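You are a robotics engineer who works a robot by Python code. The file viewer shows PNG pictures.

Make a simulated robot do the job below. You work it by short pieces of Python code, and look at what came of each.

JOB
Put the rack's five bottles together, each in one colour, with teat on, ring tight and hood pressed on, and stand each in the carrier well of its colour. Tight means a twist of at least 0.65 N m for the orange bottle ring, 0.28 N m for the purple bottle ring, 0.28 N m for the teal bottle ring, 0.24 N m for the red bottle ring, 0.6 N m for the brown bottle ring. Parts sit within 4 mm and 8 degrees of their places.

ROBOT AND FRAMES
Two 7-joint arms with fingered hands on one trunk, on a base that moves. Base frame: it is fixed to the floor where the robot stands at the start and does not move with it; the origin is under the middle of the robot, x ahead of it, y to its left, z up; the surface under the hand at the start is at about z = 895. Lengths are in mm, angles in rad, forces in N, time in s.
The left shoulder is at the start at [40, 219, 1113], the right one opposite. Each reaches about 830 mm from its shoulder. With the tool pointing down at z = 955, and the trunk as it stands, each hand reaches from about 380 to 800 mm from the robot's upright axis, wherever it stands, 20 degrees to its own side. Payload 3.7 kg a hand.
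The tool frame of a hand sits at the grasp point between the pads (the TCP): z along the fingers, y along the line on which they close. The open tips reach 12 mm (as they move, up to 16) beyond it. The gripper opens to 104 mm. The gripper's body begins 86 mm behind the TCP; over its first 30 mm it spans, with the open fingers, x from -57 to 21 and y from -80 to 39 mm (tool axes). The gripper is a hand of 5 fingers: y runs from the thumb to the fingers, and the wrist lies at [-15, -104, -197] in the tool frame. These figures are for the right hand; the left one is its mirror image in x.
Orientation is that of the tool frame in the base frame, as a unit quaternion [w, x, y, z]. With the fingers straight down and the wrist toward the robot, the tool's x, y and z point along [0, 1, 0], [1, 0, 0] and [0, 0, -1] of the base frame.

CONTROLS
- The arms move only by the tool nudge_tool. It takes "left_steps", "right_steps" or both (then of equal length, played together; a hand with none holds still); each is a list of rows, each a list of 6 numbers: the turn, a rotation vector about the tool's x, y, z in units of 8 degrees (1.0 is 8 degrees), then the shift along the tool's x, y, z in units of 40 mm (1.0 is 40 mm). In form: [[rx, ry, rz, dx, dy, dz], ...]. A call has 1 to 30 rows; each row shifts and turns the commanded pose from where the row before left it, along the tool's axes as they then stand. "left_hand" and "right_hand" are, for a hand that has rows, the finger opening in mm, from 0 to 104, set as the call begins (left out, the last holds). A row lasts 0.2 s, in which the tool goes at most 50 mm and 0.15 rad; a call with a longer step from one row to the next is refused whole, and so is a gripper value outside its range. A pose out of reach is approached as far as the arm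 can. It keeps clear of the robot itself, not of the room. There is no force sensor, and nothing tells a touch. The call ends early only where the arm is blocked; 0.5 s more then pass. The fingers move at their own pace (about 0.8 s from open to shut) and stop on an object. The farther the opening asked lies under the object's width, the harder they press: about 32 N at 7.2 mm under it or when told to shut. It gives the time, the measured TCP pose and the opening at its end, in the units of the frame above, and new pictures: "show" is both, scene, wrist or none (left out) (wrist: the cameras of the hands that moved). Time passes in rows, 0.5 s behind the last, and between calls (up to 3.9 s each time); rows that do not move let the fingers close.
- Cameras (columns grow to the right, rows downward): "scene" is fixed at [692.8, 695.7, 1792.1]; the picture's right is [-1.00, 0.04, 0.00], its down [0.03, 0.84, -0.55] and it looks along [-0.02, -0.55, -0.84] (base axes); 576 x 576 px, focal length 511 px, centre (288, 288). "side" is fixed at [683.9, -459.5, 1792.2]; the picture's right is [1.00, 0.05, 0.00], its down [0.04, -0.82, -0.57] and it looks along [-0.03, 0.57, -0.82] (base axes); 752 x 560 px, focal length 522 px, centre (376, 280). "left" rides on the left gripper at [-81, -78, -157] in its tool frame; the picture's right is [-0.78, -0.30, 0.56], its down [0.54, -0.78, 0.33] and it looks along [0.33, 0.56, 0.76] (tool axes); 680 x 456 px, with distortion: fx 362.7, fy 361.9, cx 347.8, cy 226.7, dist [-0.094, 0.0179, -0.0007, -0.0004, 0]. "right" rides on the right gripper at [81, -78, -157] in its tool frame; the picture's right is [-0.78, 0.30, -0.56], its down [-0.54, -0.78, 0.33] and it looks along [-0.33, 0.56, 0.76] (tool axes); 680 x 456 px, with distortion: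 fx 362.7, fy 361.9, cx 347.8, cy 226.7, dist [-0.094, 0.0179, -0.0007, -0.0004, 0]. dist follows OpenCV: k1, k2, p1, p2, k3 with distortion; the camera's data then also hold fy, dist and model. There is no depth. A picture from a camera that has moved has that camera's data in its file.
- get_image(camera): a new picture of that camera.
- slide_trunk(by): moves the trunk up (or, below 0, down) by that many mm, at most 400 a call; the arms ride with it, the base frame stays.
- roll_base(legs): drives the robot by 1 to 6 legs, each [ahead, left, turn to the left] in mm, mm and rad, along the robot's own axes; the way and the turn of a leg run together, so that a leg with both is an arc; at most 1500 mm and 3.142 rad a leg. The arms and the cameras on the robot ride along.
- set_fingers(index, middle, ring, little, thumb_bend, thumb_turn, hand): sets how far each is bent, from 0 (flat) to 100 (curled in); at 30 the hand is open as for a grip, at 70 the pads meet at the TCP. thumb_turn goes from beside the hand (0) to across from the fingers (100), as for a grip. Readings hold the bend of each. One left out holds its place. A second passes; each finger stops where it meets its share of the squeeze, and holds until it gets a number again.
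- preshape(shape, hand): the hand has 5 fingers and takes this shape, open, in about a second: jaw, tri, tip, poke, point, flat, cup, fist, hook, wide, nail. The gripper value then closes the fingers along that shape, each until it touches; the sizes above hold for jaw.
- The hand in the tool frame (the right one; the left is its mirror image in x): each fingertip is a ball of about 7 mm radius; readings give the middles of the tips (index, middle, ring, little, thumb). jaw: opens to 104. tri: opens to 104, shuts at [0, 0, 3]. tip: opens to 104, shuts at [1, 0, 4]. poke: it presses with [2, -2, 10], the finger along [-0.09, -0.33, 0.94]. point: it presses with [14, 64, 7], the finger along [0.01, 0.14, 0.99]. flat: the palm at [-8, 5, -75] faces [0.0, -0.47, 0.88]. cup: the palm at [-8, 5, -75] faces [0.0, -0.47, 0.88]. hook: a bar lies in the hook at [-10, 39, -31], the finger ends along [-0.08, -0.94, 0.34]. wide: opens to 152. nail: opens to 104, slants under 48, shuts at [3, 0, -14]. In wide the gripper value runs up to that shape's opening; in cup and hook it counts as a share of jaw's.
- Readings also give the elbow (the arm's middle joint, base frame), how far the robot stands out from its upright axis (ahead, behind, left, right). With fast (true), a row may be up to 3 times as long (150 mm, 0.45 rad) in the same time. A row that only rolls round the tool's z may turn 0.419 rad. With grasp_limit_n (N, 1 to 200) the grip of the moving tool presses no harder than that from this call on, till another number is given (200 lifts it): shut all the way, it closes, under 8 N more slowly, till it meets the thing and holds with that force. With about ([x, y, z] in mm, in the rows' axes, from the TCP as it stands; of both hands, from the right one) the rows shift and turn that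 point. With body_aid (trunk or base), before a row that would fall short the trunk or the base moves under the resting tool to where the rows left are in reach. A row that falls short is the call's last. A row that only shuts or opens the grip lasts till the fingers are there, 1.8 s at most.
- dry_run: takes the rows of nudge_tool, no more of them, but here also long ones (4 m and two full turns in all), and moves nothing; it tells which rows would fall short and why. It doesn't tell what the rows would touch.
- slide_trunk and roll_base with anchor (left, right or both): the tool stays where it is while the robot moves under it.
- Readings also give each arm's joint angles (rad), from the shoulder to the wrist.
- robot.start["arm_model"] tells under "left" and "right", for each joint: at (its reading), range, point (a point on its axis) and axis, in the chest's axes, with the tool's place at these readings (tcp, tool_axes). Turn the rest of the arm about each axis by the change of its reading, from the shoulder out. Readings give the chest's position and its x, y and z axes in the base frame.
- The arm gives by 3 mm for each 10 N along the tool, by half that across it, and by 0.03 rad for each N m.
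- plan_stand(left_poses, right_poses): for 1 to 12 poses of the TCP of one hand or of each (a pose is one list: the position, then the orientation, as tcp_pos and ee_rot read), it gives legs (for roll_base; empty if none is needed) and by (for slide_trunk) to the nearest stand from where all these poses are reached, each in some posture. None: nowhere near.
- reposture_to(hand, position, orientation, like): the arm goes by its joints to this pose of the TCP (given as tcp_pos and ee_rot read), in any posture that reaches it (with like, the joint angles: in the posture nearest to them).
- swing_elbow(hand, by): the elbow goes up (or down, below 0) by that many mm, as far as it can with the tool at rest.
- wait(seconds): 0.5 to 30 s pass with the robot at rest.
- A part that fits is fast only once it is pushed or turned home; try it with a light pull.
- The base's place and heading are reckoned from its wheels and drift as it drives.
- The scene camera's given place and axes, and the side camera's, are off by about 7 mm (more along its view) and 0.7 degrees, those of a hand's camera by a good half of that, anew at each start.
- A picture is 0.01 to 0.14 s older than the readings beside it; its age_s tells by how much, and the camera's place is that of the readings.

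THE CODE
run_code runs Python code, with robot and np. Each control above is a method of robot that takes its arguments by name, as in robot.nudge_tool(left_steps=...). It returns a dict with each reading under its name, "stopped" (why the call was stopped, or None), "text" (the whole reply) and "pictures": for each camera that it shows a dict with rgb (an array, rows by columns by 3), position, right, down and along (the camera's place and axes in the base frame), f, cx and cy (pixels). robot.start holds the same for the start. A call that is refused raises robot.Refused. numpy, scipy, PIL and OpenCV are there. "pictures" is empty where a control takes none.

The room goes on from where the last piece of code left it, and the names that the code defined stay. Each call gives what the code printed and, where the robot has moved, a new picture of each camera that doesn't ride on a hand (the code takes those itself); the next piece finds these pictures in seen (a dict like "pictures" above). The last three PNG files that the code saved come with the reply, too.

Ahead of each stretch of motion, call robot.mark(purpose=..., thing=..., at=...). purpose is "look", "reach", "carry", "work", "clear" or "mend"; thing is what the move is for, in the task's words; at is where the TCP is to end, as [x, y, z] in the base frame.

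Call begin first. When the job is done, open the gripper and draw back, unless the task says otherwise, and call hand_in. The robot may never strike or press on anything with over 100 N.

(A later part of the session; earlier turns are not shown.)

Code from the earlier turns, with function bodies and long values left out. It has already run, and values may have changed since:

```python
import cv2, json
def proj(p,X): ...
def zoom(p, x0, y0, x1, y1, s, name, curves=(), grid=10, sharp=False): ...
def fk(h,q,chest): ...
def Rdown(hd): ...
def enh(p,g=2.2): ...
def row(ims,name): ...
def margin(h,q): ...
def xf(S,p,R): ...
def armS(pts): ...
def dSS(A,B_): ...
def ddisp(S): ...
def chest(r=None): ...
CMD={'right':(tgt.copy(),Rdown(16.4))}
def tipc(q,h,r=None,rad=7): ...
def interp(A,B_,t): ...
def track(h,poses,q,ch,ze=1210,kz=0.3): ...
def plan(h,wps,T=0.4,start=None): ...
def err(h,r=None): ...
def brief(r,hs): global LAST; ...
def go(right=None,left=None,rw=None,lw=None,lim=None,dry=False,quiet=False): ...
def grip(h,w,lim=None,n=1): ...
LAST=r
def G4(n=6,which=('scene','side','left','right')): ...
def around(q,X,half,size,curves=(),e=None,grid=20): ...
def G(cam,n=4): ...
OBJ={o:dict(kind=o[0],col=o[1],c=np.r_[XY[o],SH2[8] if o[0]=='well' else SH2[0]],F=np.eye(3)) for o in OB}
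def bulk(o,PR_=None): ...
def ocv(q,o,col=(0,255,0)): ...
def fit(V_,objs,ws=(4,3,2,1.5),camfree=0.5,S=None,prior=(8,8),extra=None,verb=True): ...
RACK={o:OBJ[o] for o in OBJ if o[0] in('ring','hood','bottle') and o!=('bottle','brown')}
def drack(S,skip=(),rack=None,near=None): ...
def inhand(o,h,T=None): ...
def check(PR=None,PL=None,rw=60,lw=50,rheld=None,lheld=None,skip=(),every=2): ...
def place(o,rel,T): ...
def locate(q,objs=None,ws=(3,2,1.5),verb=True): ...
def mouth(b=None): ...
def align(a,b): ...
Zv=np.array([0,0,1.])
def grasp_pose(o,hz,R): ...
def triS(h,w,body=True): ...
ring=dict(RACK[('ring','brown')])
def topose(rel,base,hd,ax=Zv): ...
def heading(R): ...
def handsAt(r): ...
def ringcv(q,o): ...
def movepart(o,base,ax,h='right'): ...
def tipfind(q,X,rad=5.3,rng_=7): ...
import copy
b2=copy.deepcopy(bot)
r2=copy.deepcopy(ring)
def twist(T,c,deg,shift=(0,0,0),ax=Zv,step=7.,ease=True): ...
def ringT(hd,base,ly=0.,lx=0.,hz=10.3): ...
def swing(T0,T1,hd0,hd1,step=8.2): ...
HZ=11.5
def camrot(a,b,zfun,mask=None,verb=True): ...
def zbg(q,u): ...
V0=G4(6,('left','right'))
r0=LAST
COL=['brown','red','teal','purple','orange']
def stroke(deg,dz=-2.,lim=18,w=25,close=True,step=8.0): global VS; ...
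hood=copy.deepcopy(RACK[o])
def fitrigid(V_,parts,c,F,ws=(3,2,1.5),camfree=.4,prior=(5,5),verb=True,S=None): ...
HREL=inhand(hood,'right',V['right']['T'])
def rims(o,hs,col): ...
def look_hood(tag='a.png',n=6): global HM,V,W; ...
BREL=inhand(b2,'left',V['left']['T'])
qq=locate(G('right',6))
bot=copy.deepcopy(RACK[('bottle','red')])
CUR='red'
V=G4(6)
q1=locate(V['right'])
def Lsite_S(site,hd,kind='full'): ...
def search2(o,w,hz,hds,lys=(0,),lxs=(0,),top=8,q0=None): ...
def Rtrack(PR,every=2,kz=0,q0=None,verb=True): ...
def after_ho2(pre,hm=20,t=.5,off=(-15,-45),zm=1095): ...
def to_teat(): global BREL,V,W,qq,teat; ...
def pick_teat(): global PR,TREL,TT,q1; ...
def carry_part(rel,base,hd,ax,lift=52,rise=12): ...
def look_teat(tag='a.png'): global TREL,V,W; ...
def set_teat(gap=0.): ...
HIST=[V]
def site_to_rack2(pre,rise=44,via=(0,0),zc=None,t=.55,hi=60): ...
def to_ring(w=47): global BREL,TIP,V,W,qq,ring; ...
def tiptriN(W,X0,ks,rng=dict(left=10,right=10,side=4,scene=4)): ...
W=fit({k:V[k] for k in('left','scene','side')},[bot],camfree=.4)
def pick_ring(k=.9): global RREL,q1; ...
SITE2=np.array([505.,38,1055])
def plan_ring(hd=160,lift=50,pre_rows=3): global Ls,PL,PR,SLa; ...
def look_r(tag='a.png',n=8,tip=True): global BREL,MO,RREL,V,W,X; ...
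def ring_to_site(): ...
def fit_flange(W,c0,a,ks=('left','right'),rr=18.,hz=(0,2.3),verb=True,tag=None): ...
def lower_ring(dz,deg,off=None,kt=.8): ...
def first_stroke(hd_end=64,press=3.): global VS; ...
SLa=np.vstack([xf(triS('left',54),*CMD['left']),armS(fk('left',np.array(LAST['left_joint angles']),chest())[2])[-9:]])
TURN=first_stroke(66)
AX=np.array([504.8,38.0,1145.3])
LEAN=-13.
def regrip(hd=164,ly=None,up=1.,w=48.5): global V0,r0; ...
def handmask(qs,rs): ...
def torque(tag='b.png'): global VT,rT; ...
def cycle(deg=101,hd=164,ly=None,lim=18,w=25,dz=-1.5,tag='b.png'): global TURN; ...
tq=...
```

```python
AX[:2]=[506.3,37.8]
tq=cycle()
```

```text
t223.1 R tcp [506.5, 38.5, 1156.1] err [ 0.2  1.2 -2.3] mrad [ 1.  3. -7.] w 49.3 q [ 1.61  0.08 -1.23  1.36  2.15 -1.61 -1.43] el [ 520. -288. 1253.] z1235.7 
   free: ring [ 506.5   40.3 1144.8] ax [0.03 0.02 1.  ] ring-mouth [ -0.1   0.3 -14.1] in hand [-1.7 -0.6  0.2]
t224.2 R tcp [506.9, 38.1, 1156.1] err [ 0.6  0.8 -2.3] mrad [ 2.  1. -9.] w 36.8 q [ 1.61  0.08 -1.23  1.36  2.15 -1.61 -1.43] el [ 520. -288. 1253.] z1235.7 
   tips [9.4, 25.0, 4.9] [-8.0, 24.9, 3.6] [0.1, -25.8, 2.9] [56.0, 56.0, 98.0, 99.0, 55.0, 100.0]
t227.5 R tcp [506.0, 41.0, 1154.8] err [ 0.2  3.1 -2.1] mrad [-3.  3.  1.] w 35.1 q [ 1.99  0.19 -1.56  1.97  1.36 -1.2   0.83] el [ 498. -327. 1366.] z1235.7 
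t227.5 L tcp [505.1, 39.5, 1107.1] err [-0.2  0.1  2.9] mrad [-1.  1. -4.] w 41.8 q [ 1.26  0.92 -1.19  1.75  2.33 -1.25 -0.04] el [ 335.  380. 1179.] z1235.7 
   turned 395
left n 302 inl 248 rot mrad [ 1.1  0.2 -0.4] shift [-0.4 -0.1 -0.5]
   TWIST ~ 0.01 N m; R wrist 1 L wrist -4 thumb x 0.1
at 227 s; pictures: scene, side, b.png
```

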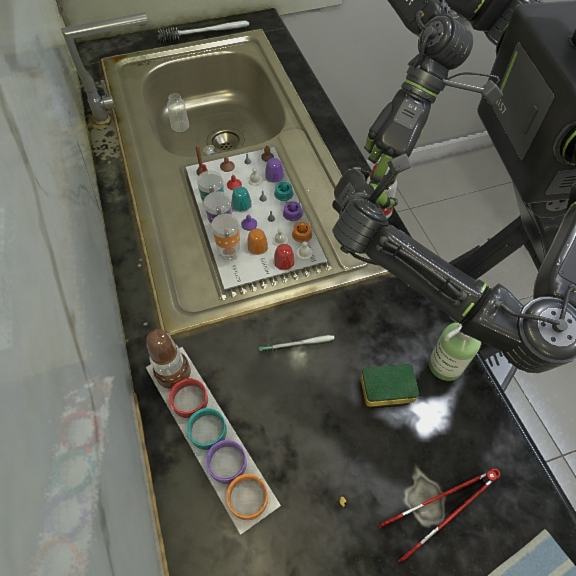

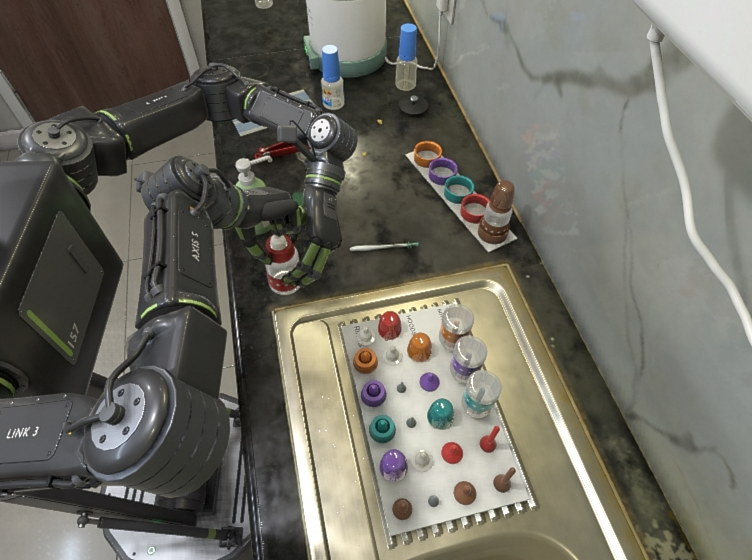

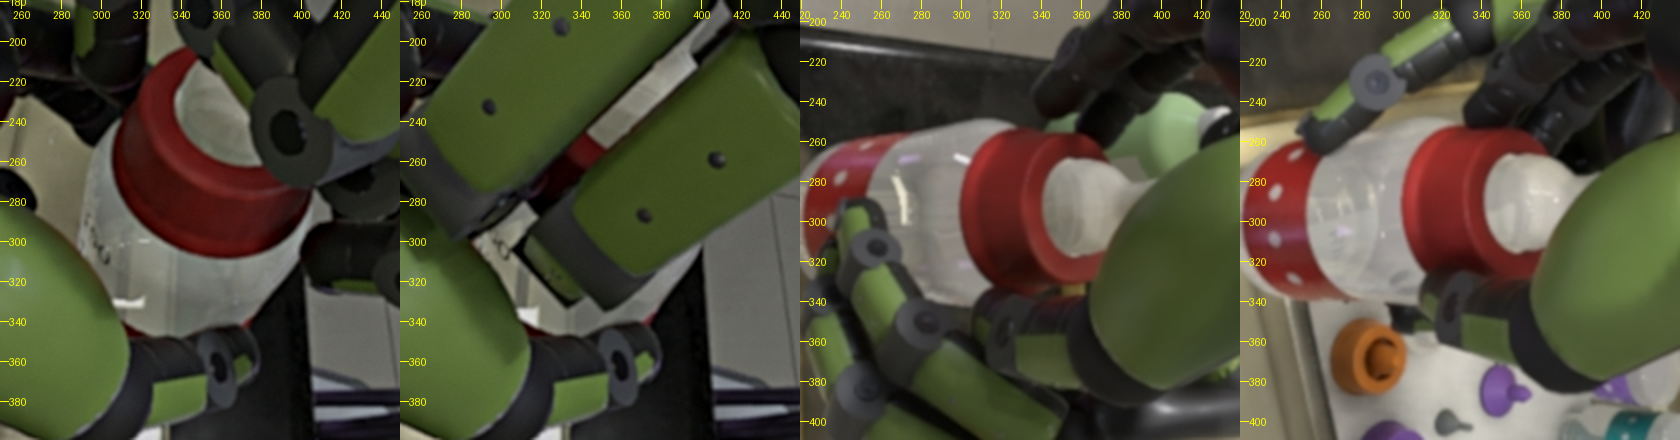

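```python
AX[2]=1143.2; AX[:2]=[506.0,38.5]
tq=cycle(60,hd=158,ly=-6,lim=22,w=22,dz=-1.)
```

```text
t230.8 R tcp [506.5, 42.3, 1156.6] err [ 0.4  3.9 -1.7] mrad [1. 1. 2.] w 49.0 q [ 1.64  0.03 -1.25  1.28  2.16 -1.65 -1.31] el [ 520. -273. 1262.] z1234.9 
   free: ring [ 507.3   40.7 1144.7] ax [0.05 0.01 1.  ] ring-mouth [ -0.1   0.3 -15.1] in hand [ 1.1 -2.   0.7]
t231.9 R tcp [506.9, 41.8, 1156.1] err [ 0.8  3.4 -2.2] mrad [-1.  0.  1.] w 34.3 q [ 1.64  0.03 -1.25  1.28  2.16 -1.65 -1.31] el [ 520. -273. 1262.] z1234.9 
   tips [8.6, 25.1, 4.1] [-10.1, 23.9, 4.1] [-0.9, -25.6, 3.3] [56.0, 57.0, 98.0, 99.0, 57.0, 100.0]
t234.2 R tcp [507.2, 41.9, 1155.2] err [ 1.3  3.5 -2.1] mrad [-4.  0. 10.] w 33.1 q [ 1.79  0.28 -1.43  1.79  1.78 -1.07 -0.11] el [ 514. -352. 1305.] z1236.8 
t234.2 L tcp [504.8, 39.6, 1107.2] err [-0.5  0.2  3. ] mrad [  2.   2. -12.] w 41.5 q [ 1.26  0.92 -1.19  1.74  2.33 -1.26 -0.04] el [ 337.  377. 1183.] z1236.8 
   turned 455
left n 258 inl 160 rot mrad [  3.   -0.  -11.2] shift [-0.2 -0.2 -0.1]
   TWIST ~ 0.37 N m; R wrist 10 L wrist -12 thumb x -5.9
at 234 s; pictures: scene, side, b.png
```

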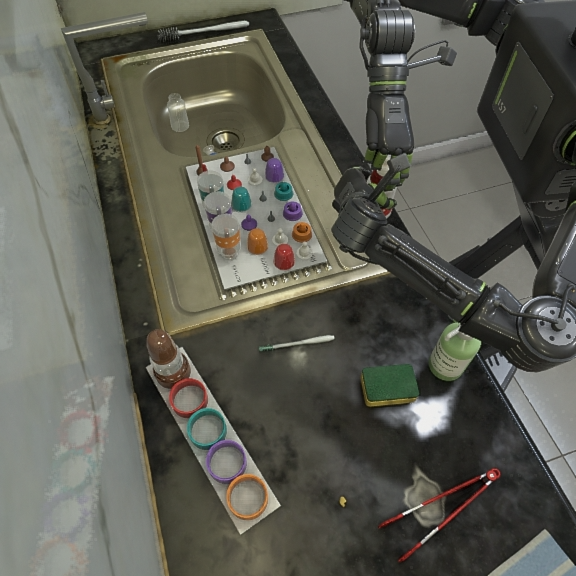

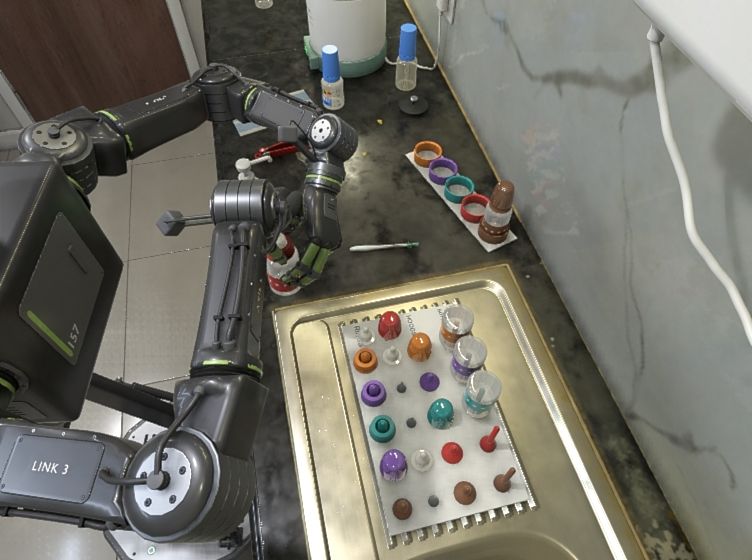

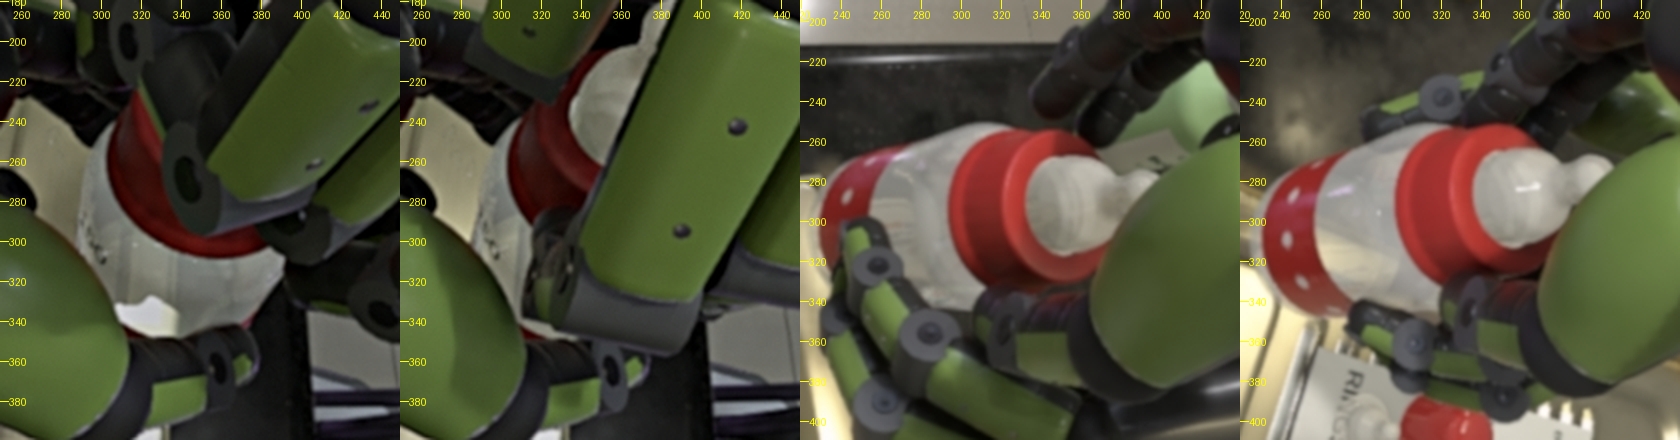

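```python
def tighten(deg,shift=(0,0,0),step=6.,lim=None):
    global TURN
    T=CMD['right']; c=T[0]+T[1]@np.array([0.3,0.1,3.6]); PR=twist(T,c,-deg,shift,step=step)
    robot.mark(purpose='work',thing=CUR+' bottle ring',at=PR[-1][0].tolist())
    go(right=PR,lim=lim); TURN+=deg; return torque()
tq=tighten(6)
HK=('hood','red')
def Lmove_S(site,hd):
    return Lsite_S(np.array(site,float),hd,'full')
for site,hd in ((SITE2,-145),((510,70,1055),-130),((520,105,1055),-120),((530,130,1055),-105),((560,170,1055),-95)):
    S,q_,el,e=Lmove_S(site,hd); SLA={'L':S}; print(site,hd,'el',el.round(),'disp',round(ddisp(S)),'mg',round(margin('left',q_)*100)); search2(HK,50,24,(70,80,90,100,110),top=5)
```

```text
t235.0 R tcp [507.1, 42.1, 1155.5] err [ 1.2  3.7 -1.8] mrad [-6.  2.  9.] w 33.1 q [ 1.82  0.29 -1.45  1.83  1.72 -1.05  0.04] el [ 510. -355. 1315.] z1236.8 
left n 266 inl 151 rot mrad [  3.5  -2.3 -13.1] shift [-1.2 -0.3 -0.9]
   TWIST ~ 0.44 N m; R wrist 9 L wrist -14 thumb x -3.2
[ 505.   38. 1055.] -145 el [ 337.  382. 1179.] disp 52 mg 54
  ('hood', 'red') d 17.2 hd 70 lean 0,0 by ('teat', 'T1') L {'L': 1} q [ 1.27  0.14 -1.43  1.14  1.37 -0.9  -0.18]
  ('hood', 'red') d 11.4 hd 80 lean 0,0 by ('teat', 'T1') L {'L': 20} q [ 1.25  0.1  -1.36  1.03  1.49 -0.97 -0.49]
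  ('hood', 'red') d 7.9 hd 110 lean 0,0 by ('teat', 'T1') L {'L': 60} q [ 1.29 -0.14 -1.2   0.48  1.71 -1.32 -1.33]
  ('hood', 'red') d 7.2 hd 90 lean 0,0 by ('teat', 'T1') L {'L': 41} q [ 1.25  0.05 -1.3   0.9   1.6  -1.07 -0.78]
  ('hood', 'red') d 5.9 hd 100 lean 0,0 by ('teat', 'T1') L {'L': 61} q [ 1.26 -0.03 -1.25  0.73  1.67 -1.18 -1.05]
(510, 70, 1055) -130 el [ 283.  413. 1190.] disp 69 mg 57
  ('hood', 'red') d 17.2 hd 70 lean 0,0 by ('teat', 'T1') L {'L': 35} q [ 1.27  0.14 -1.43  1.14  1.37 -0.9  -0.18]
  ('hood', 'red') d 11.4 hd 80 lean 0,0 by ('teat', 'T1') L {'L': 56} q [ 1.25  0.1  -1.36  1.03  1.49 -0.97 -0.49]
  ('hood', 'red') d 7.9 hd 110 lean 0,0 by ('teat', 'T1') L {'L': 77} q [ 1.29 -0.14 -1.2   0.48  1.71 -1.32 -1.33]
  ('hood', 'red') d 7.2 hd 90 lean 0,0 by ('teat', 'T1') L {'L': 77} q [ 1.25  0.05 -1.3   0.9   1.6  -1.07 -0.78]
  ('hood', 'red') d 5.9 hd 100 lean 0,0 by ('teat', 'T1') L {'L': 81} q [ 1.26 -0.03 -1.25  0.73  1.67 -1.18 -1.05]
(520, 105, 1055) -120 el [ 247.  427. 1199.] disp 80 mg 57
  ('hood', 'red') d 17.2 hd 70 lean 0,0 by ('teat', 'T1') L {'L': 67} q [ 1.27  0.14 -1.43  1.14  1.37 -0.9  -0.18]
  ('hood', 'red') d 11.4 hd 80 lean 0,0 by ('teat', 'T1') L {'L': 86} q [ 1.25  0.1  -1.36  1.03  1.49 -0.97 -0.49]
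  ('hood', 'red') d 7.9 hd 110 lean 0,0 by ('teat', 'T1') L {'L': 78} q [ 1.29 -0.14 -1.2   0.48  1.71 -1.32 -1.33]
  ('hood', 'red') d 7.2 hd 90 lean 0,0 by ('teat', 'T1') L {'L': 82} q [ 1.25  0.05 -1.3   0.9   1.6  -1.07 -0.78]
  ('hood', 'red') d 5.9 hd 100 lean 0,0 by ('teat', 'T1') L {'L': 79} q [ 1.26 -0.03 -1.25  0.73  1.67 -1.18 -1.05]
(530, 130, 1055) -105 el [ 204.  437. 1215.] disp 89 mg 50
  ('hood', 'red') d 17.2 hd 70 lean 0,0 by ('teat', 'T1') L {'L': 95} q [ 1.27  0.14 -1.43  1.14  1.37 -0.9  -0.18]
  ('hood', 'red') d 11.4 hd 80 lean 0,0 by ('teat', 'T1') L {'L': 98} q [ 1.25  0.1  -1.36  1.03  1.49 -0.97 -0.49]
  ('hood', 'red') d 7.9 hd 110 lean 0,0 by ('teat', 'T1') L {'L': 91} q [ 1.29 -0.14 -1.2   0.48  1.71 -1.32 -1.33]
  ('hood', 'red') d 7.2 hd 90 lean 0,0 by ('teat', 'T1') L {'L': 96} q [ 1.25  0.05 -1.3   0.9   1.6  -1.07 -0.78]
  ('hood', 'red') d 5.9 hd 100 lean 0,0 by ('teat', 'T1') L {'L': 93} q [ 1.26 -0.03 -1.25  0.73  1.67 -1.18 -1.05]
(560, 170, 1055) -95 el [ 192.  439. 1219.] disp 92 mg 56
  ('hood', 'red') d 17.2 hd 70 lean 0,0 by ('teat', 'T1') L {'L': 108} q [ 1.27  0.14 -1.43  1.14  1.37 -0.9  -0.18]
  ('hood', 'red') d 11.4 hd 80 lean 0,0 by ('teat', 'T1') L {'L': 105} q [ 1.25  0.1  -1.36  1.03  1.49 -0.97 -0.49]
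  ('hood', 'red') d 7.9 hd 110 lean 0,0 by ('teat', 'T1') L {'L': 98} q [ 1.29 -0.14 -1.2   0.48  1.71 -1.32 -1.33]
  ('hood', 'red') d 7.2 hd 90 lean 0,0 by ('teat', 'T1') L {'L': 103} q [ 1.25  0.05 -1.3   0.9   1.6  -1.07 -0.78]
  ('hood', 'red') d 5.9 hd 100 lean 0,0 by ('teat', 'T1') L {'L': 100} q [ 1.26 -0.03 -1.25  0.73  1.67 -1.18 -1.05]
at 235 s; pictures: scene, side, b.png
```

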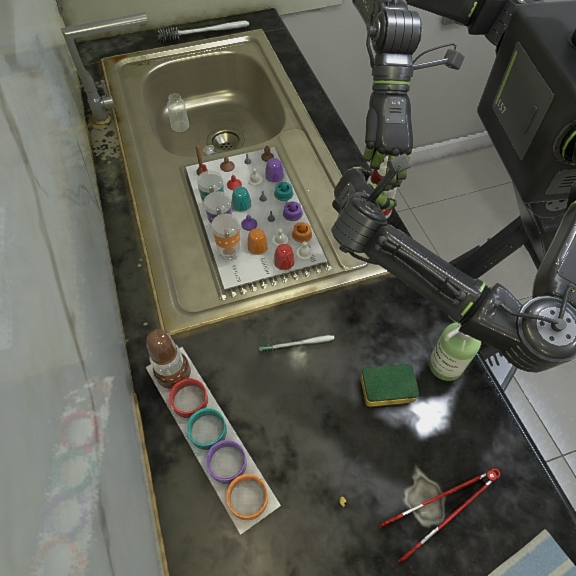

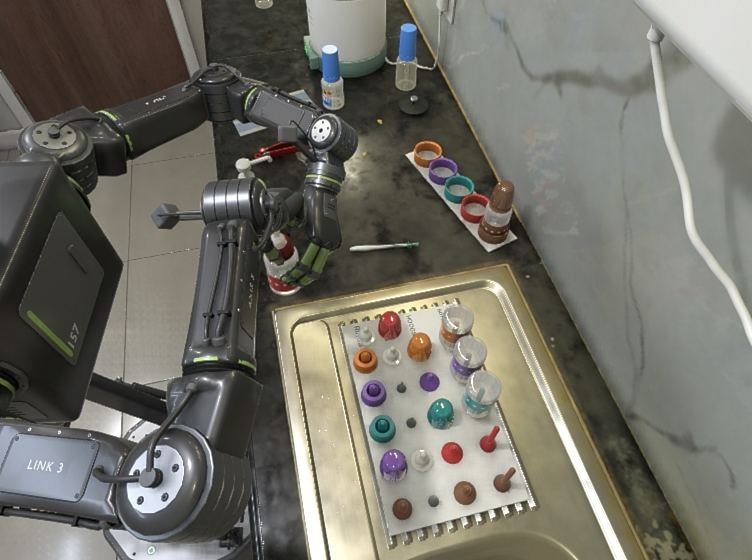

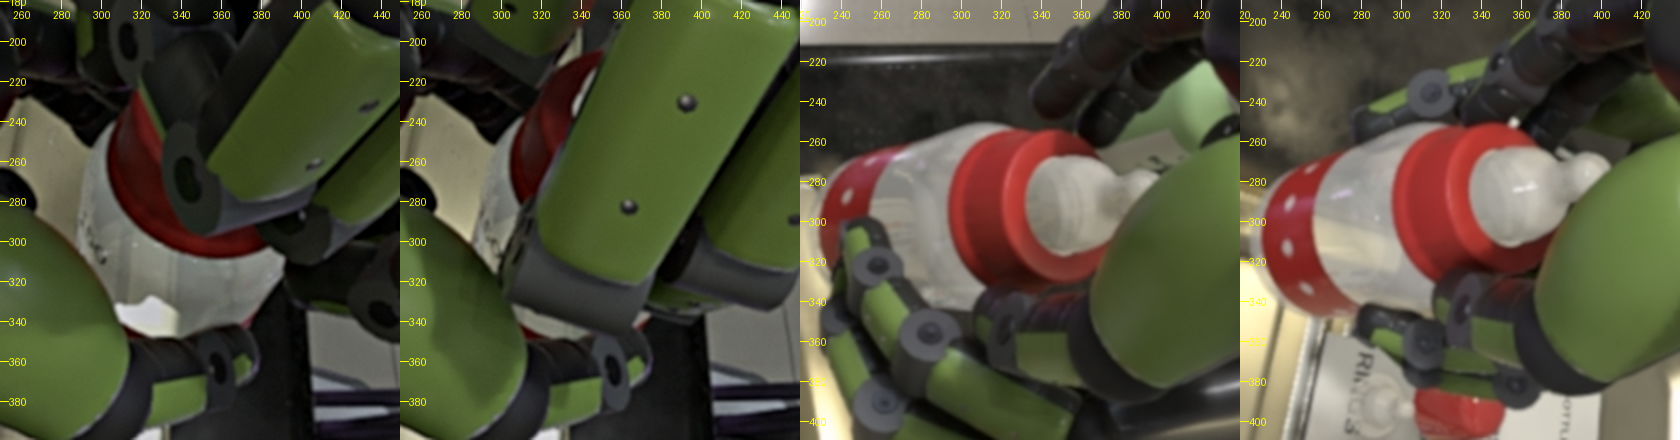

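```python
GH=grasp_pose(HK,24,Rdown(87)); pre=(GH[0]+[0,0,42],GH[1])
place(bot,BREL,VT['left']['T'])
for via,zc in (((0,0),None),((0,-40),None),((0,-60),1170)):
    PR=site_to_rack2(pre,rise=62,via=via,zc=zc); print(via,Rtrack(PR,verb=False)[:4]); check(PR,None,rw=52,lw=54,lheld=('bottle',BREL),skip=[HK])
print(drack(xf(triS('right',52),*GH),[HK],near=RACK[HK]['c']))
```

```text
(0, 0) (np.float64(0.15102905719829263), np.float64(0.5025975816725939), np.float64(1.0551143033727431e-08), array([ 1.42,  0.1 , -1.51,  1.  ,  1.79, -0.98, -0.65]))
17 rows
  R-L [5, 5, 8, 16, 26, 29, 21, 16, 22, 23, 27, 39, 52, 59, 48, 39, 36]
  R-rack [240, 240, 245, 257, 274, 284, 279, 263, 240, 204, 167, 132, 99, 71, 49, 34, 29]
  L-rack 158  disp 52  chest 61  mgR 50  mgL 54  ikerr 0
  end R [ 1.42  0.1  -1.51  1.    1.79 -0.98 -0.65] [ 520. -294. 1190.] L [ 1.25  0.92 -1.19  1.74  2.32 -1.24 -0.05] [ 337.  382. 1179.]
(0, -40) (np.float64(0.1132253879468753), np.float64(0.5025581265108542), np.float64(1.176809027257455e-08), array([ 1.42,  0.1 , -1.51,  1.  ,  1.79, -0.98, -0.65]))
17 rows
  R-L [5, 5, 8, 16, 27, 30, 26, 24, 28, 28, 30, 39, 53, 60, 48, 39, 36]
  R-rack [240, 240, 245, 257, 275, 284, 278, 262, 238, 201, 164, 130, 99, 72, 49, 34, 29]
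  L-rack 158  disp 52  chest 61  mgR 50  mgL 54  ikerr 0
  end R [ 1.42  0.1  -1.51  1.    1.79 -0.98 -0.65] [ 520. -294. 1189.] L [ 1.25  0.92 -1.19  1.74  2.32 -1.24 -0.05] [ 337.  382. 1179.]
(0, -60) (np.float64(0.13638595661499542), np.float64(0.5025578317836777), np.float64(1.2565234935167272e-08), array([ 1.42,  0.1 , -1.51,  1.  ,  1.79, -0.98, -0.65]))
17 rows
  R-L [5, 5, 8, 16, 26, 30, 20, 7, 14, 20, 28, 39, 52, 60, 48, 39, 36]
  R-rack [240, 240, 245, 257, 274, 283, 271, 245, 220, 191, 159, 126, 96, 71, 49, 34, 29]
  L-rack 158  disp 52  chest 61  mgR 50  mgL 54  ikerr 0
  end R [ 1.42  0.1  -1.51  1.    1.79 -0.98 -0.65] [ 520. -294. 1189.] L [ 1.25  0.92 -1.19  1.74  2.32 -1.24 -0.05] [ 337.  382. 1179.]
(np.float64(7.762141050061306), ('teat', 'T1'))
at 235 s; pictures: none, as the robot has not moved
```

```python
PR=site_to_rack2(pre,rise=62,via=(0,-42))
def to_hood(w=52):
    global V,W,qq,hood,BREL,b2,r2
    robot.mark(purpose='reach',thing=CUR+' bottle hood',at=GH[0].tolist())
    go(right=PR,rw=w); brief(LAST,['left'])
    V=G4(6); qq=locate(V['right']); hood=copy.deepcopy(RACK[HK]); hood['prior']=(2,.5); fit({'right':qq},[hood],ws=(2,1.5),camfree=.1); print('   rack',RACK[HK]['c'].round(1))
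    b2=copy.deepcopy(bot); r2=copy.deepcopy(ring); b2['hr']=(0,84); r2['nohole']=True; r2.pop('teat',None); r2.pop('hr',None); b2['prior']=(4,4); r2['prior']=(4,4); V3={k:V[k] for k in('left','scene','side')}
    W=fit(V3,[r2,b2],ws=(4,3,2,1.5),camfree=.4,verb=False); print('ring-mouth',(align(Zv,b2['F'][:,2]).T@(r2['c']-mouth(b2))).round(1),'axes',r2['F'][:,2].round(3),b2['F'][:,2].round(3))
    W=fitrigid(V3,[(b2,0),(r2,86.2)],b2['c'].copy(),b2['F'].copy()); BREL=inhand(b2,'left',V['left']['T']); a=b2['F'][:,2]
    print('tip miss',(tipfind(W['left'],b2['c']+a*134.,rad=5.6)-proj(W['left'],b2['c']+a*134.)[0]).round(1),'ring',r2['c'].round(1))
    row([around(qq,hood['c']+[0,0,30],75,600,ocv(qq,hood)+tipc(qq,'right'),e=1.0)]+[around(W[k],r2['c'],70,600,ocv(W[k],b2)+ringcv(W[k],r2),e=1.2) for k in('left','side')],'a.png')
to_hood()
```

```text
t240.1 R tcp [689.3, 48.0, 975.1] err [ 2.6  2.1 -0.1] mrad [-0. -4.  2.] w 52.6 q [ 1.41  0.1  -1.49  1.    1.77 -0.99 -0.64] el [ 521. -294. 1189.] z1234.9 
t240.1 L tcp [505.3, 40.7, 1107.1] err [-0.   1.3  2.9] mrad [-2. -1. -1.] w 42.1 q [ 1.26  0.92 -1.19  1.75  2.33 -1.24 -0.04] el [ 332.  381. 1182.] z1234.9 
locate n 571 cost/n 0.03 true-read [-0.1 -0.8 -0.2] true-cmd [2.1 1.8 0.5] mrad [-2.3 -4.2  3.4]
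hood red c [686.7  45.4 905.1] axis [0. 0. 1.] moved [ 0.1  0.2 -0.1 -0.1  0. ] sd [0.3 0.3 0.7 0.4 0.4] n {'right': 102}
  cost/n 0.036 cam off {'right': [-0.0, 0.0]}
   rack [686.6  45.3 905.2]
ring-mouth [ -0.1  -0.6 -15.7] axes [0.05 0.07 1.  ] [0.04 0.03 1.  ]
rigid base [ 503.3   39.  1057.7] axis [0.04 0.03 1.  ] moved [-0.1 -0.1 -0.5  0.1 -0. ] sd [0.3 0.3 0.3 0.3 0.1] cost/n 0.065 off [[-0.5, -0.4], [0.5, 0.4], [-0.9, -0.4]]
tip miss [-0.2 -0.2] ring [ 506.9   41.6 1143.8]
at 240 s; pictures: scene, side, a.png
```

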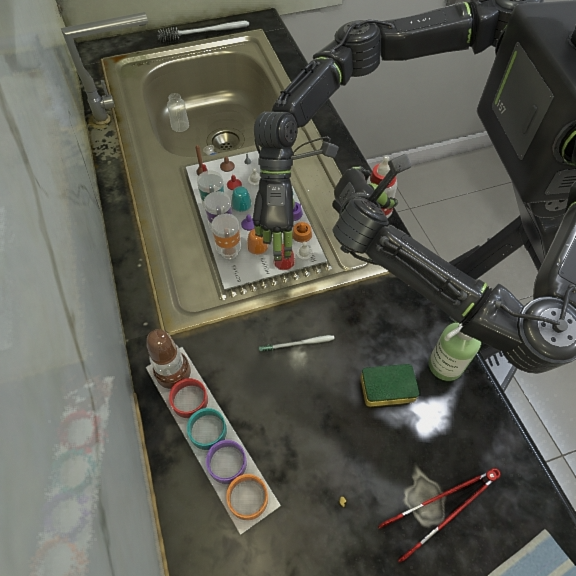

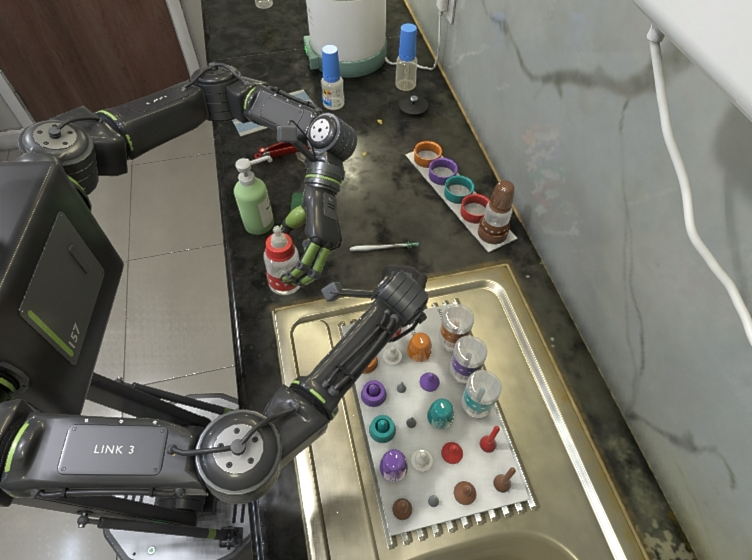

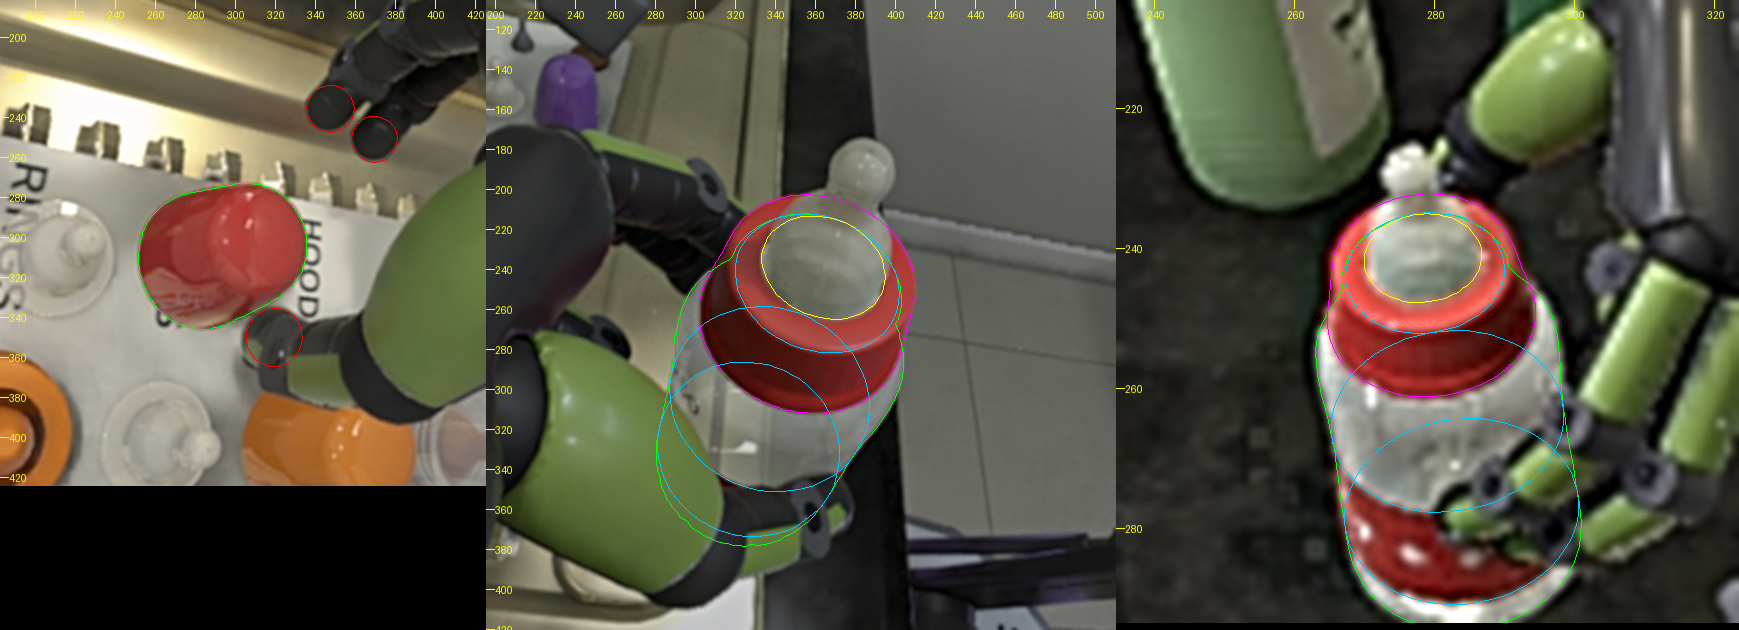

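```python
def pick_hood(k=.85):
    global q1,HREL
    p,R=CMD['right']; dxy=(qq['T'][0]-p)*[1,1,0]; tgt=GH[0]-dxy*k+(hood['c']-RACK[HK]['c'])*[.6,.6,0]+[0,0,-.3]
    robot.mark(purpose='reach',thing=CUR+' bottle hood',at=tgt.tolist())
    go(right=plan('right',[(np.r_[tgt[:2],p[2]-12],R,60),(tgt,R,60)]))
    grip('right',20,24)
    q1=locate(G('right',6),objs=[o for k_,o in RACK.items() if k_[0]!='teat' and k_!=HK] or [OBJ[('well',k_)] for k_ in COL]); hood['prior']=(1.5,1); fit({'right':q1},[hood],ws=(2,1.5),camfree=.1); HREL=inhand(hood,'right',q1['T']); print('HREL',HREL[0].round(1),HREL[1][:,2].round(3))
    row([around(q1,hood['c']+[0,0,30],60,600,ocv(q1,hood)+tipc(q1,'right'),e=1.0)],'a.png'); RACK.pop(HK)
def carry_part(rel,base,hd,ax,lift=52,rise=12,bow=(0,0)):
    p,R=CMD['right']; T=topose(rel,base,hd,ax); up=p+[0,0,lift]; wp=[(p+[0,0,15],R,55),(up,R,130)]
    for t,tz,tb in ((.22,.5,.8),(.5,.9,1),(.88,1,.35)):
        Rm=interp((p,R),T,t)[1]; wp.append((np.r_[up[:2]+(T[0][:2]-up[:2])*t+np.array(bow)*tb,up[2]+(T[0][2]+rise-up[2])*tz],Rm,210,.72))
    return plan('right',wp+[(T[0],T[1],100,.6)])
pick_hood()
a=b2['F'][:,2]
for bow in ((0,0),(0,-40),(0,-70)):
    PR=carry_part(HREL,r2['c']+a*61+[0,-1.5,0],145,a,lift=56,bow=bow); print(bow,Rtrack(PR,verb=False)[:3]); check(PR,None,rw=40,lw=54,rheld=('hood',HREL),lheld=('bottle',BREL))
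```

```text
t241.7 R tcp [687.0, 46.4, 932.3] err [ 2.   1.9 -0.6] mrad [-0. -4.  2.] w 52.6 q [ 1.34  0.09 -1.52  0.97  1.76 -0.93 -0.69] el [ 514. -290. 1167.] z1234.9 
t243.0 R tcp [687.1, 46.2, 932.6] err [ 2.1  1.7 -0.3] mrad [-0. -4.  2.] w 32.5 q [ 1.35  0.09 -1.52  0.97  1.76 -0.93 -0.69] el [ 514. -290. 1167.] z1234.9 
   tips [9.1, 23.9, 3.9] [-9.2, 23.4, 4.7] [-0.7, -27.0, 3.0] [57.0, 57.0, 99.0, 100.0, 56.0, 100.0]
locate n 380 cost/n 0.037 true-read [-0.7 -0.4  0. ] true-cmd [ 1.6  2.3 -0.9] mrad [-1.8 -4.   1.8]
hood red c [686.8  46.  905.4] axis [-0.01  0.02  1.  ] moved [-0.3  1.1  0.3 -1.3 -0.9] sd [0.4 0.4 0.6 0.7 0.6] n {'right': 115}
  cost/n 0.109 cam off {'right': [-0.0, 0.0]}
HREL [-0.2 -0.7 26.6] [ 0.01  0.02 -1.  ]
(0, 0) (np.float64(0.10206642505681995), np.float64(0.2336848105801521), np.float64(9.639303415184945e-09))
15 rows
  R-L [34, 32, 34, 45, 50, 34, 21, 15, 9, 10, 12, 20, 29, 28, 25]
  R-rack [8, 12, 19, 26, 50, 84, 121, 159, 197, 229, 250, 265, 274, 276, 275]
  L-rack 158  disp 51  chest 139  mgR 23  mgL 54  ikerr 0
  end R [ 1.77 -0.06 -1.19  1.04  2.24 -1.77 -1.06] [ 510. -245. 1304.] L [ 1.26  0.92 -1.19  1.74  2.32 -1.25 -0.04] [ 338.  382. 1178.]
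(0, -40) (np.float64(0.10390066382909713), np.float64(0.23966124651874177), np.float64(7.254719441242475e-09))
15 rows
  R-L [34, 32, 34, 49, 51, 39, 29, 21, 25, 26, 24, 28, 33, 28, 25]
  R-rack [8, 12, 19, 26, 50, 85, 123, 161, 200, 231, 252, 266, 274, 276, 275]
  L-rack 158  disp 51  chest 138  mgR 24  mgL 54  ikerr 0
  end R [ 1.77 -0.06 -1.2   1.04  2.25 -1.77 -1.07] [ 509. -246. 1306.] L [ 1.26  0.92 -1.19  1.74  2.32 -1.25 -0.04] [ 338.  382. 1178.]
(0, -70) (np.float64(0.09935134023111991), np.float64(0.24383438577189764), np.float64(6.284371199945434e-09))
16 rows
  R-L [34, 32, 33, 47, 57, 48, 41, 34, 37, 45, 43, 36, 36, 34, 27, 25]
  R-rack [8, 12, 19, 24, 44, 75, 111, 147, 184, 219, 244, 259, 271, 276, 276, 275]
  L-rack 158  disp 51  chest 138  mgR 24  mgL 54  ikerr 0
  end R [ 1.78 -0.05 -1.21  1.04  2.26 -1.76 -1.07] [ 509. -247. 1308.] L [ 1.26  0.92 -1.19  1.74  2.32 -1.25 -0.04] [ 338.  382. 1178.]
at 243 s; pictures: scene, side, a.png
```

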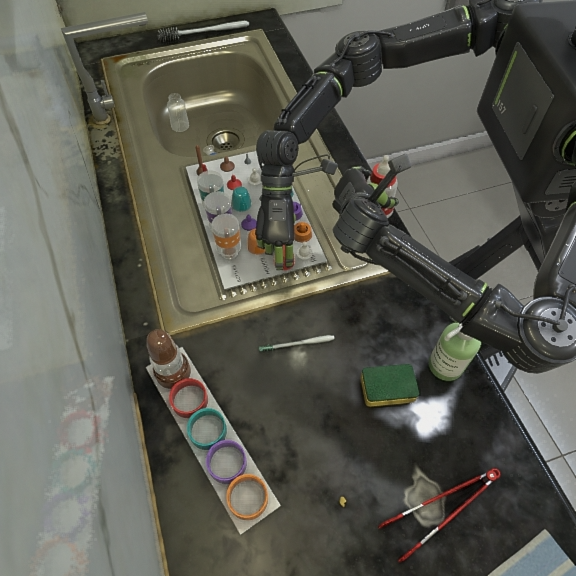

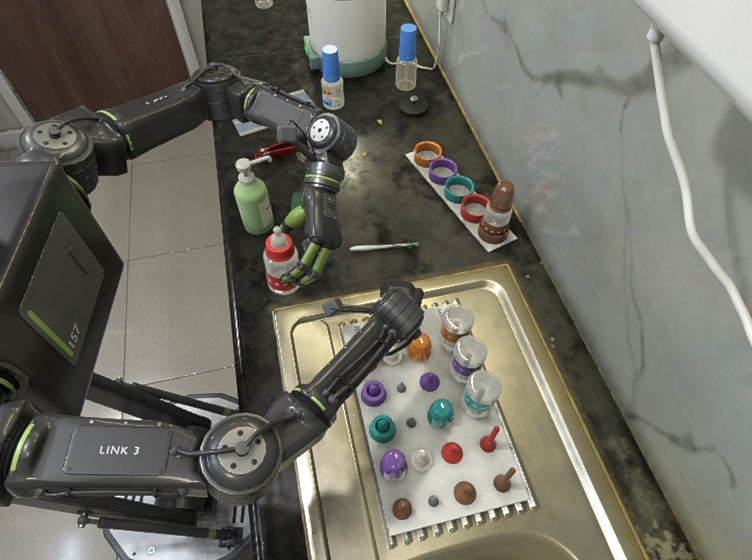

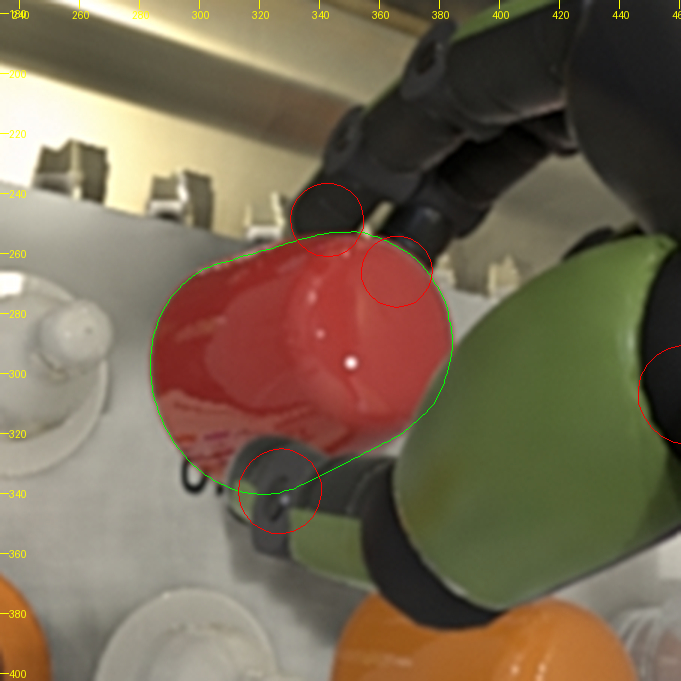

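```python
def hood_clear(PR):
    tip=r2['c']+b2['F'][:,2]*54; o=[]
    for p,R in PR:
        c=p+R@HREL[0]
        if np.linalg.norm((c-tip)[:2])<45: o.append(round(c[2]-tip[2],1))
    return o
def look_h(tag='a.png',n=6,free=True):
    global V,W,HM,HREL
    V=G4(n); place(hood,HREL,V['right']['T']); hood['prior']=(1.2,1.5); r2['hr']=(0,20) if free else (0,3)
    hb=np.vstack([bulk(hood),[[*(hood['c']+hood['F'][:,2]*6),19]]])
    if free:
        b2['prior']=(1.5,1.5); r2['prior']=(1.5,1.5); W=fit(V,[hood,b2,r2],ws=(3,2,1.5),camfree=.4,verb=False); HREL=inhand(hood,'right',V['right']['T'])
        W=fitrigid(W,[(b2,0),(r2,85.9)],b2['c'].copy(),b2['F'].copy(),S=np.vstack([handsAt(LAST),hb]),verb=False,camfree=.1,ws=(2,1.5))
    else: W=fitrigid({k:V[k] for k in('left','right','scene')},[(b2,0),(r2,85.9)],b2['c'].copy(),b2['F'].copy(),S=np.vstack([handsAt(LAST),hb]),verb=False)
    ax=b2['F'][:,2]; HM=align(Zv,ax).T@(hood['c']-r2['c']); HIST.append(V)
    print('bottle',b2['c'].round(1),'ring',r2['c'].round(1),'ax',ax.round(3),'| hood',hood['c'].round(1),'ax',hood['F'][:,2].round(3),'| hood-ring',HM.round(1),'HREL',HREL[0].round(1))
    if tag: row([around(W['left'],r2['c']+ax*(5+HM[2]/3),50,700,ocv(W['left'],hood)+rims(r2,[0],(255,0,255)),e=1.6),around(W['right'],r2['c']+ax*(20+HM[2]/3),50,700,ocv(W['right'],hood)+rims(r2,[0],(255,0,255)),e=1.)],tag)
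    return ax
PR=carry_part(HREL,r2['c']+a*61+[0,-1.5,0],142,a,lift=56,bow=(0,-55)); print(hood_clear(PR))
if min(hood_clear(PR))>4:
    robot.mark(purpose='carry',thing=CUR+' bottle hood',at=PR[-1][0].tolist())
    go(right=PR); brief(LAST,['left']); ax=look_h()
```

```text
[np.float64(13.5), np.float64(13.4), np.float64(9.0), np.float64(7.0)]
t246.8 R tcp [512.2, 44.8, 1230.7] err [ 1.7  1.9 -0.6] mrad [ 2.  0. -4.] w 31.6 q [ 1.79 -0.02 -1.24  1.09  2.28 -1.7  -1.02] el [ 510. -259. 1311.] z1234.7 
t246.8 L tcp [506.0, 39.9, 1106.9] err [0.7 0.5 2.7] mrad [-2. -1. -1.] w 42.1 q [ 1.26  0.92 -1.19  1.75  2.33 -1.25 -0.04] el [ 334.  382. 1182.] z1234.7 
bottle [ 502.5   38.6 1057.9] ring [ 507.2   41.  1143.6] ax [0.06 0.03 1.  ] | hood [ 509.    44.1 1202.8] ax [0.07 0.04 1.  ] | hood-ring [-1.4  1.5 59.2] HREL [ 0.7 -0.4 27.9]
at 247 s; pictures: scene, side, a.png
```

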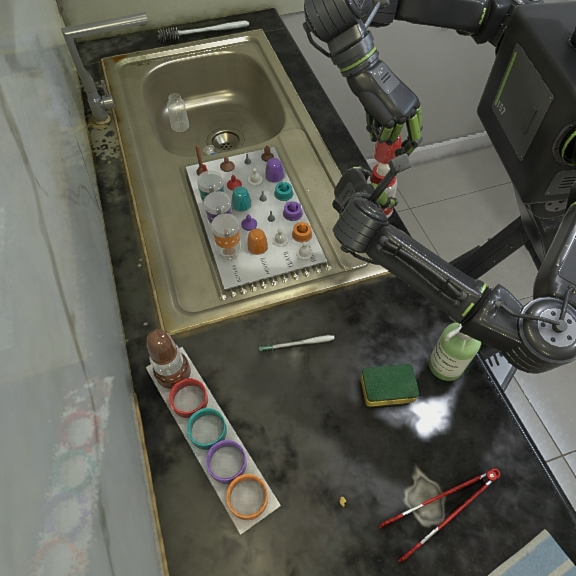

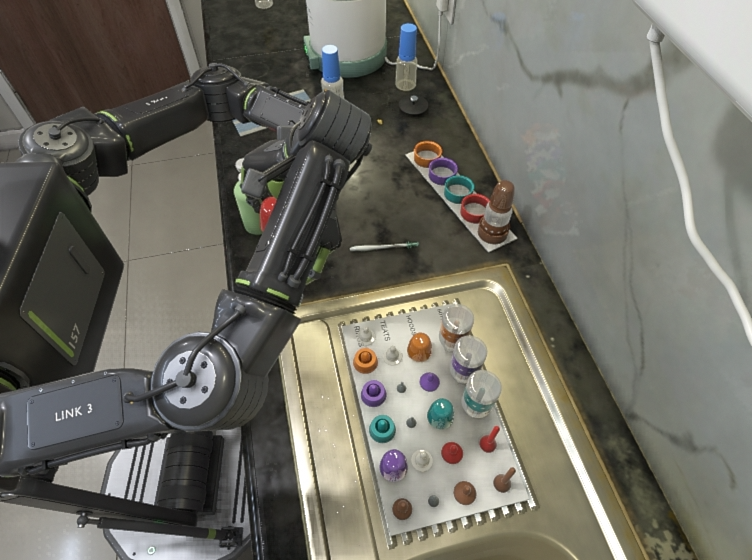

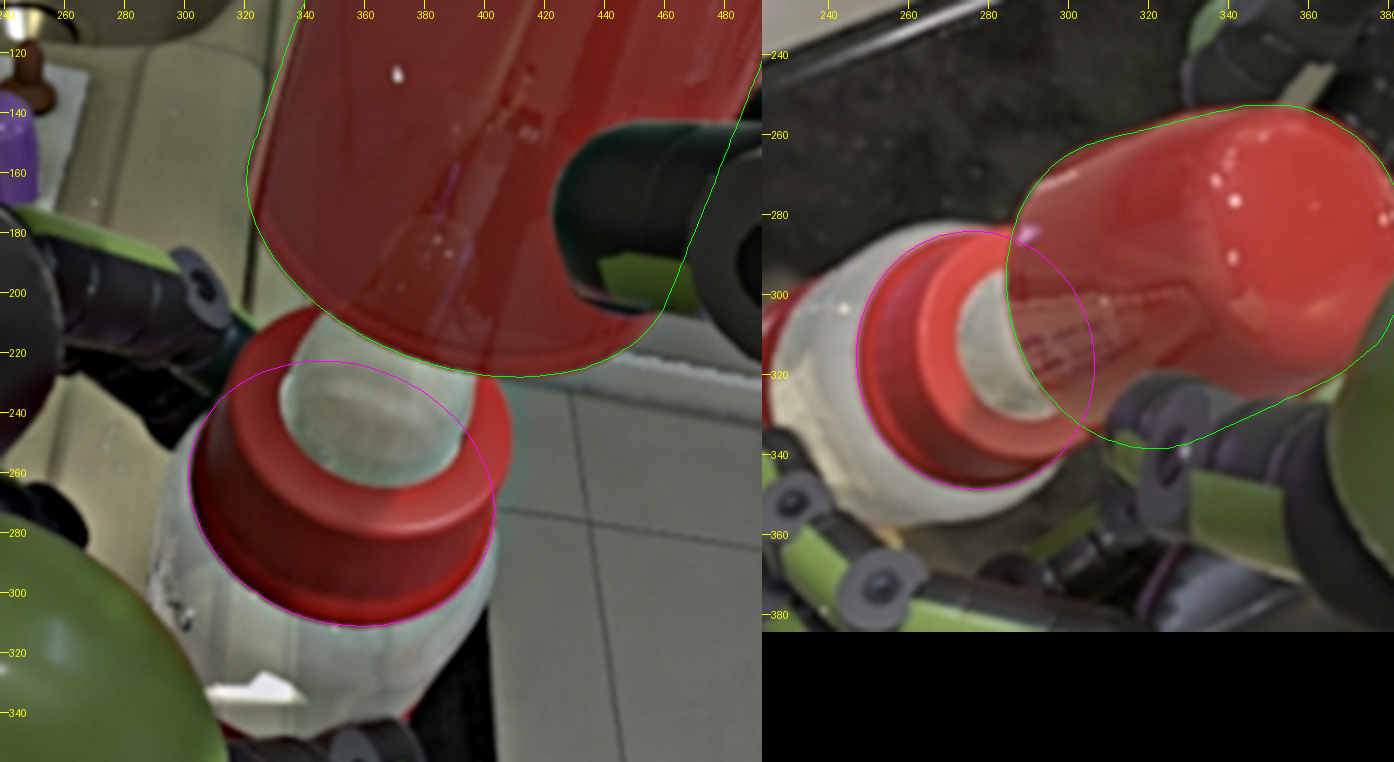

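```python
def hood_down(h=24.):
    a=b2['F'][:,2]; T=movepart(hood,r2['c']+a*h,a)
    robot.mark(purpose='carry',thing=CUR+' bottle hood',at=T[0].tolist())
    go(right=plan('right',[(T[0]+a*22,T[1],50),(T[0],T[1],40)])); brief(LAST,['left']); return look_h()
ax=hood_down()
```

```text
t248.4 R tcp [509.0, 42.8, 1193.7] err [-0.7  2.8 -2.4] mrad [-4.  4. -5.] w 31.9 q [ 1.73  0.02 -1.27  1.2   2.25 -1.62 -1.02] el [ 517. -270. 1291.] z1236.0 
t248.4 L tcp [506.1, 40.3, 1106.7] err [0.8 0.9 2.5] mrad [-2. -1. -1.] w 42.1 q [ 1.26  0.92 -1.19  1.75  2.33 -1.24 -0.04] el [ 336.  385. 1182.] z1236.0 
bottle [ 502.4   39.2 1058. ] ring [ 507.2   41.5 1143.7] ax [0.06 0.03 1.  ] | hood [ 507.5   43.  1167.3] ax [0.07 0.03 1.  ] | hood-ring [-0.9  0.9 23.6] HREL [-0.1 -0.4 26.6]
at 248 s; pictures: scene, side, a.png
```

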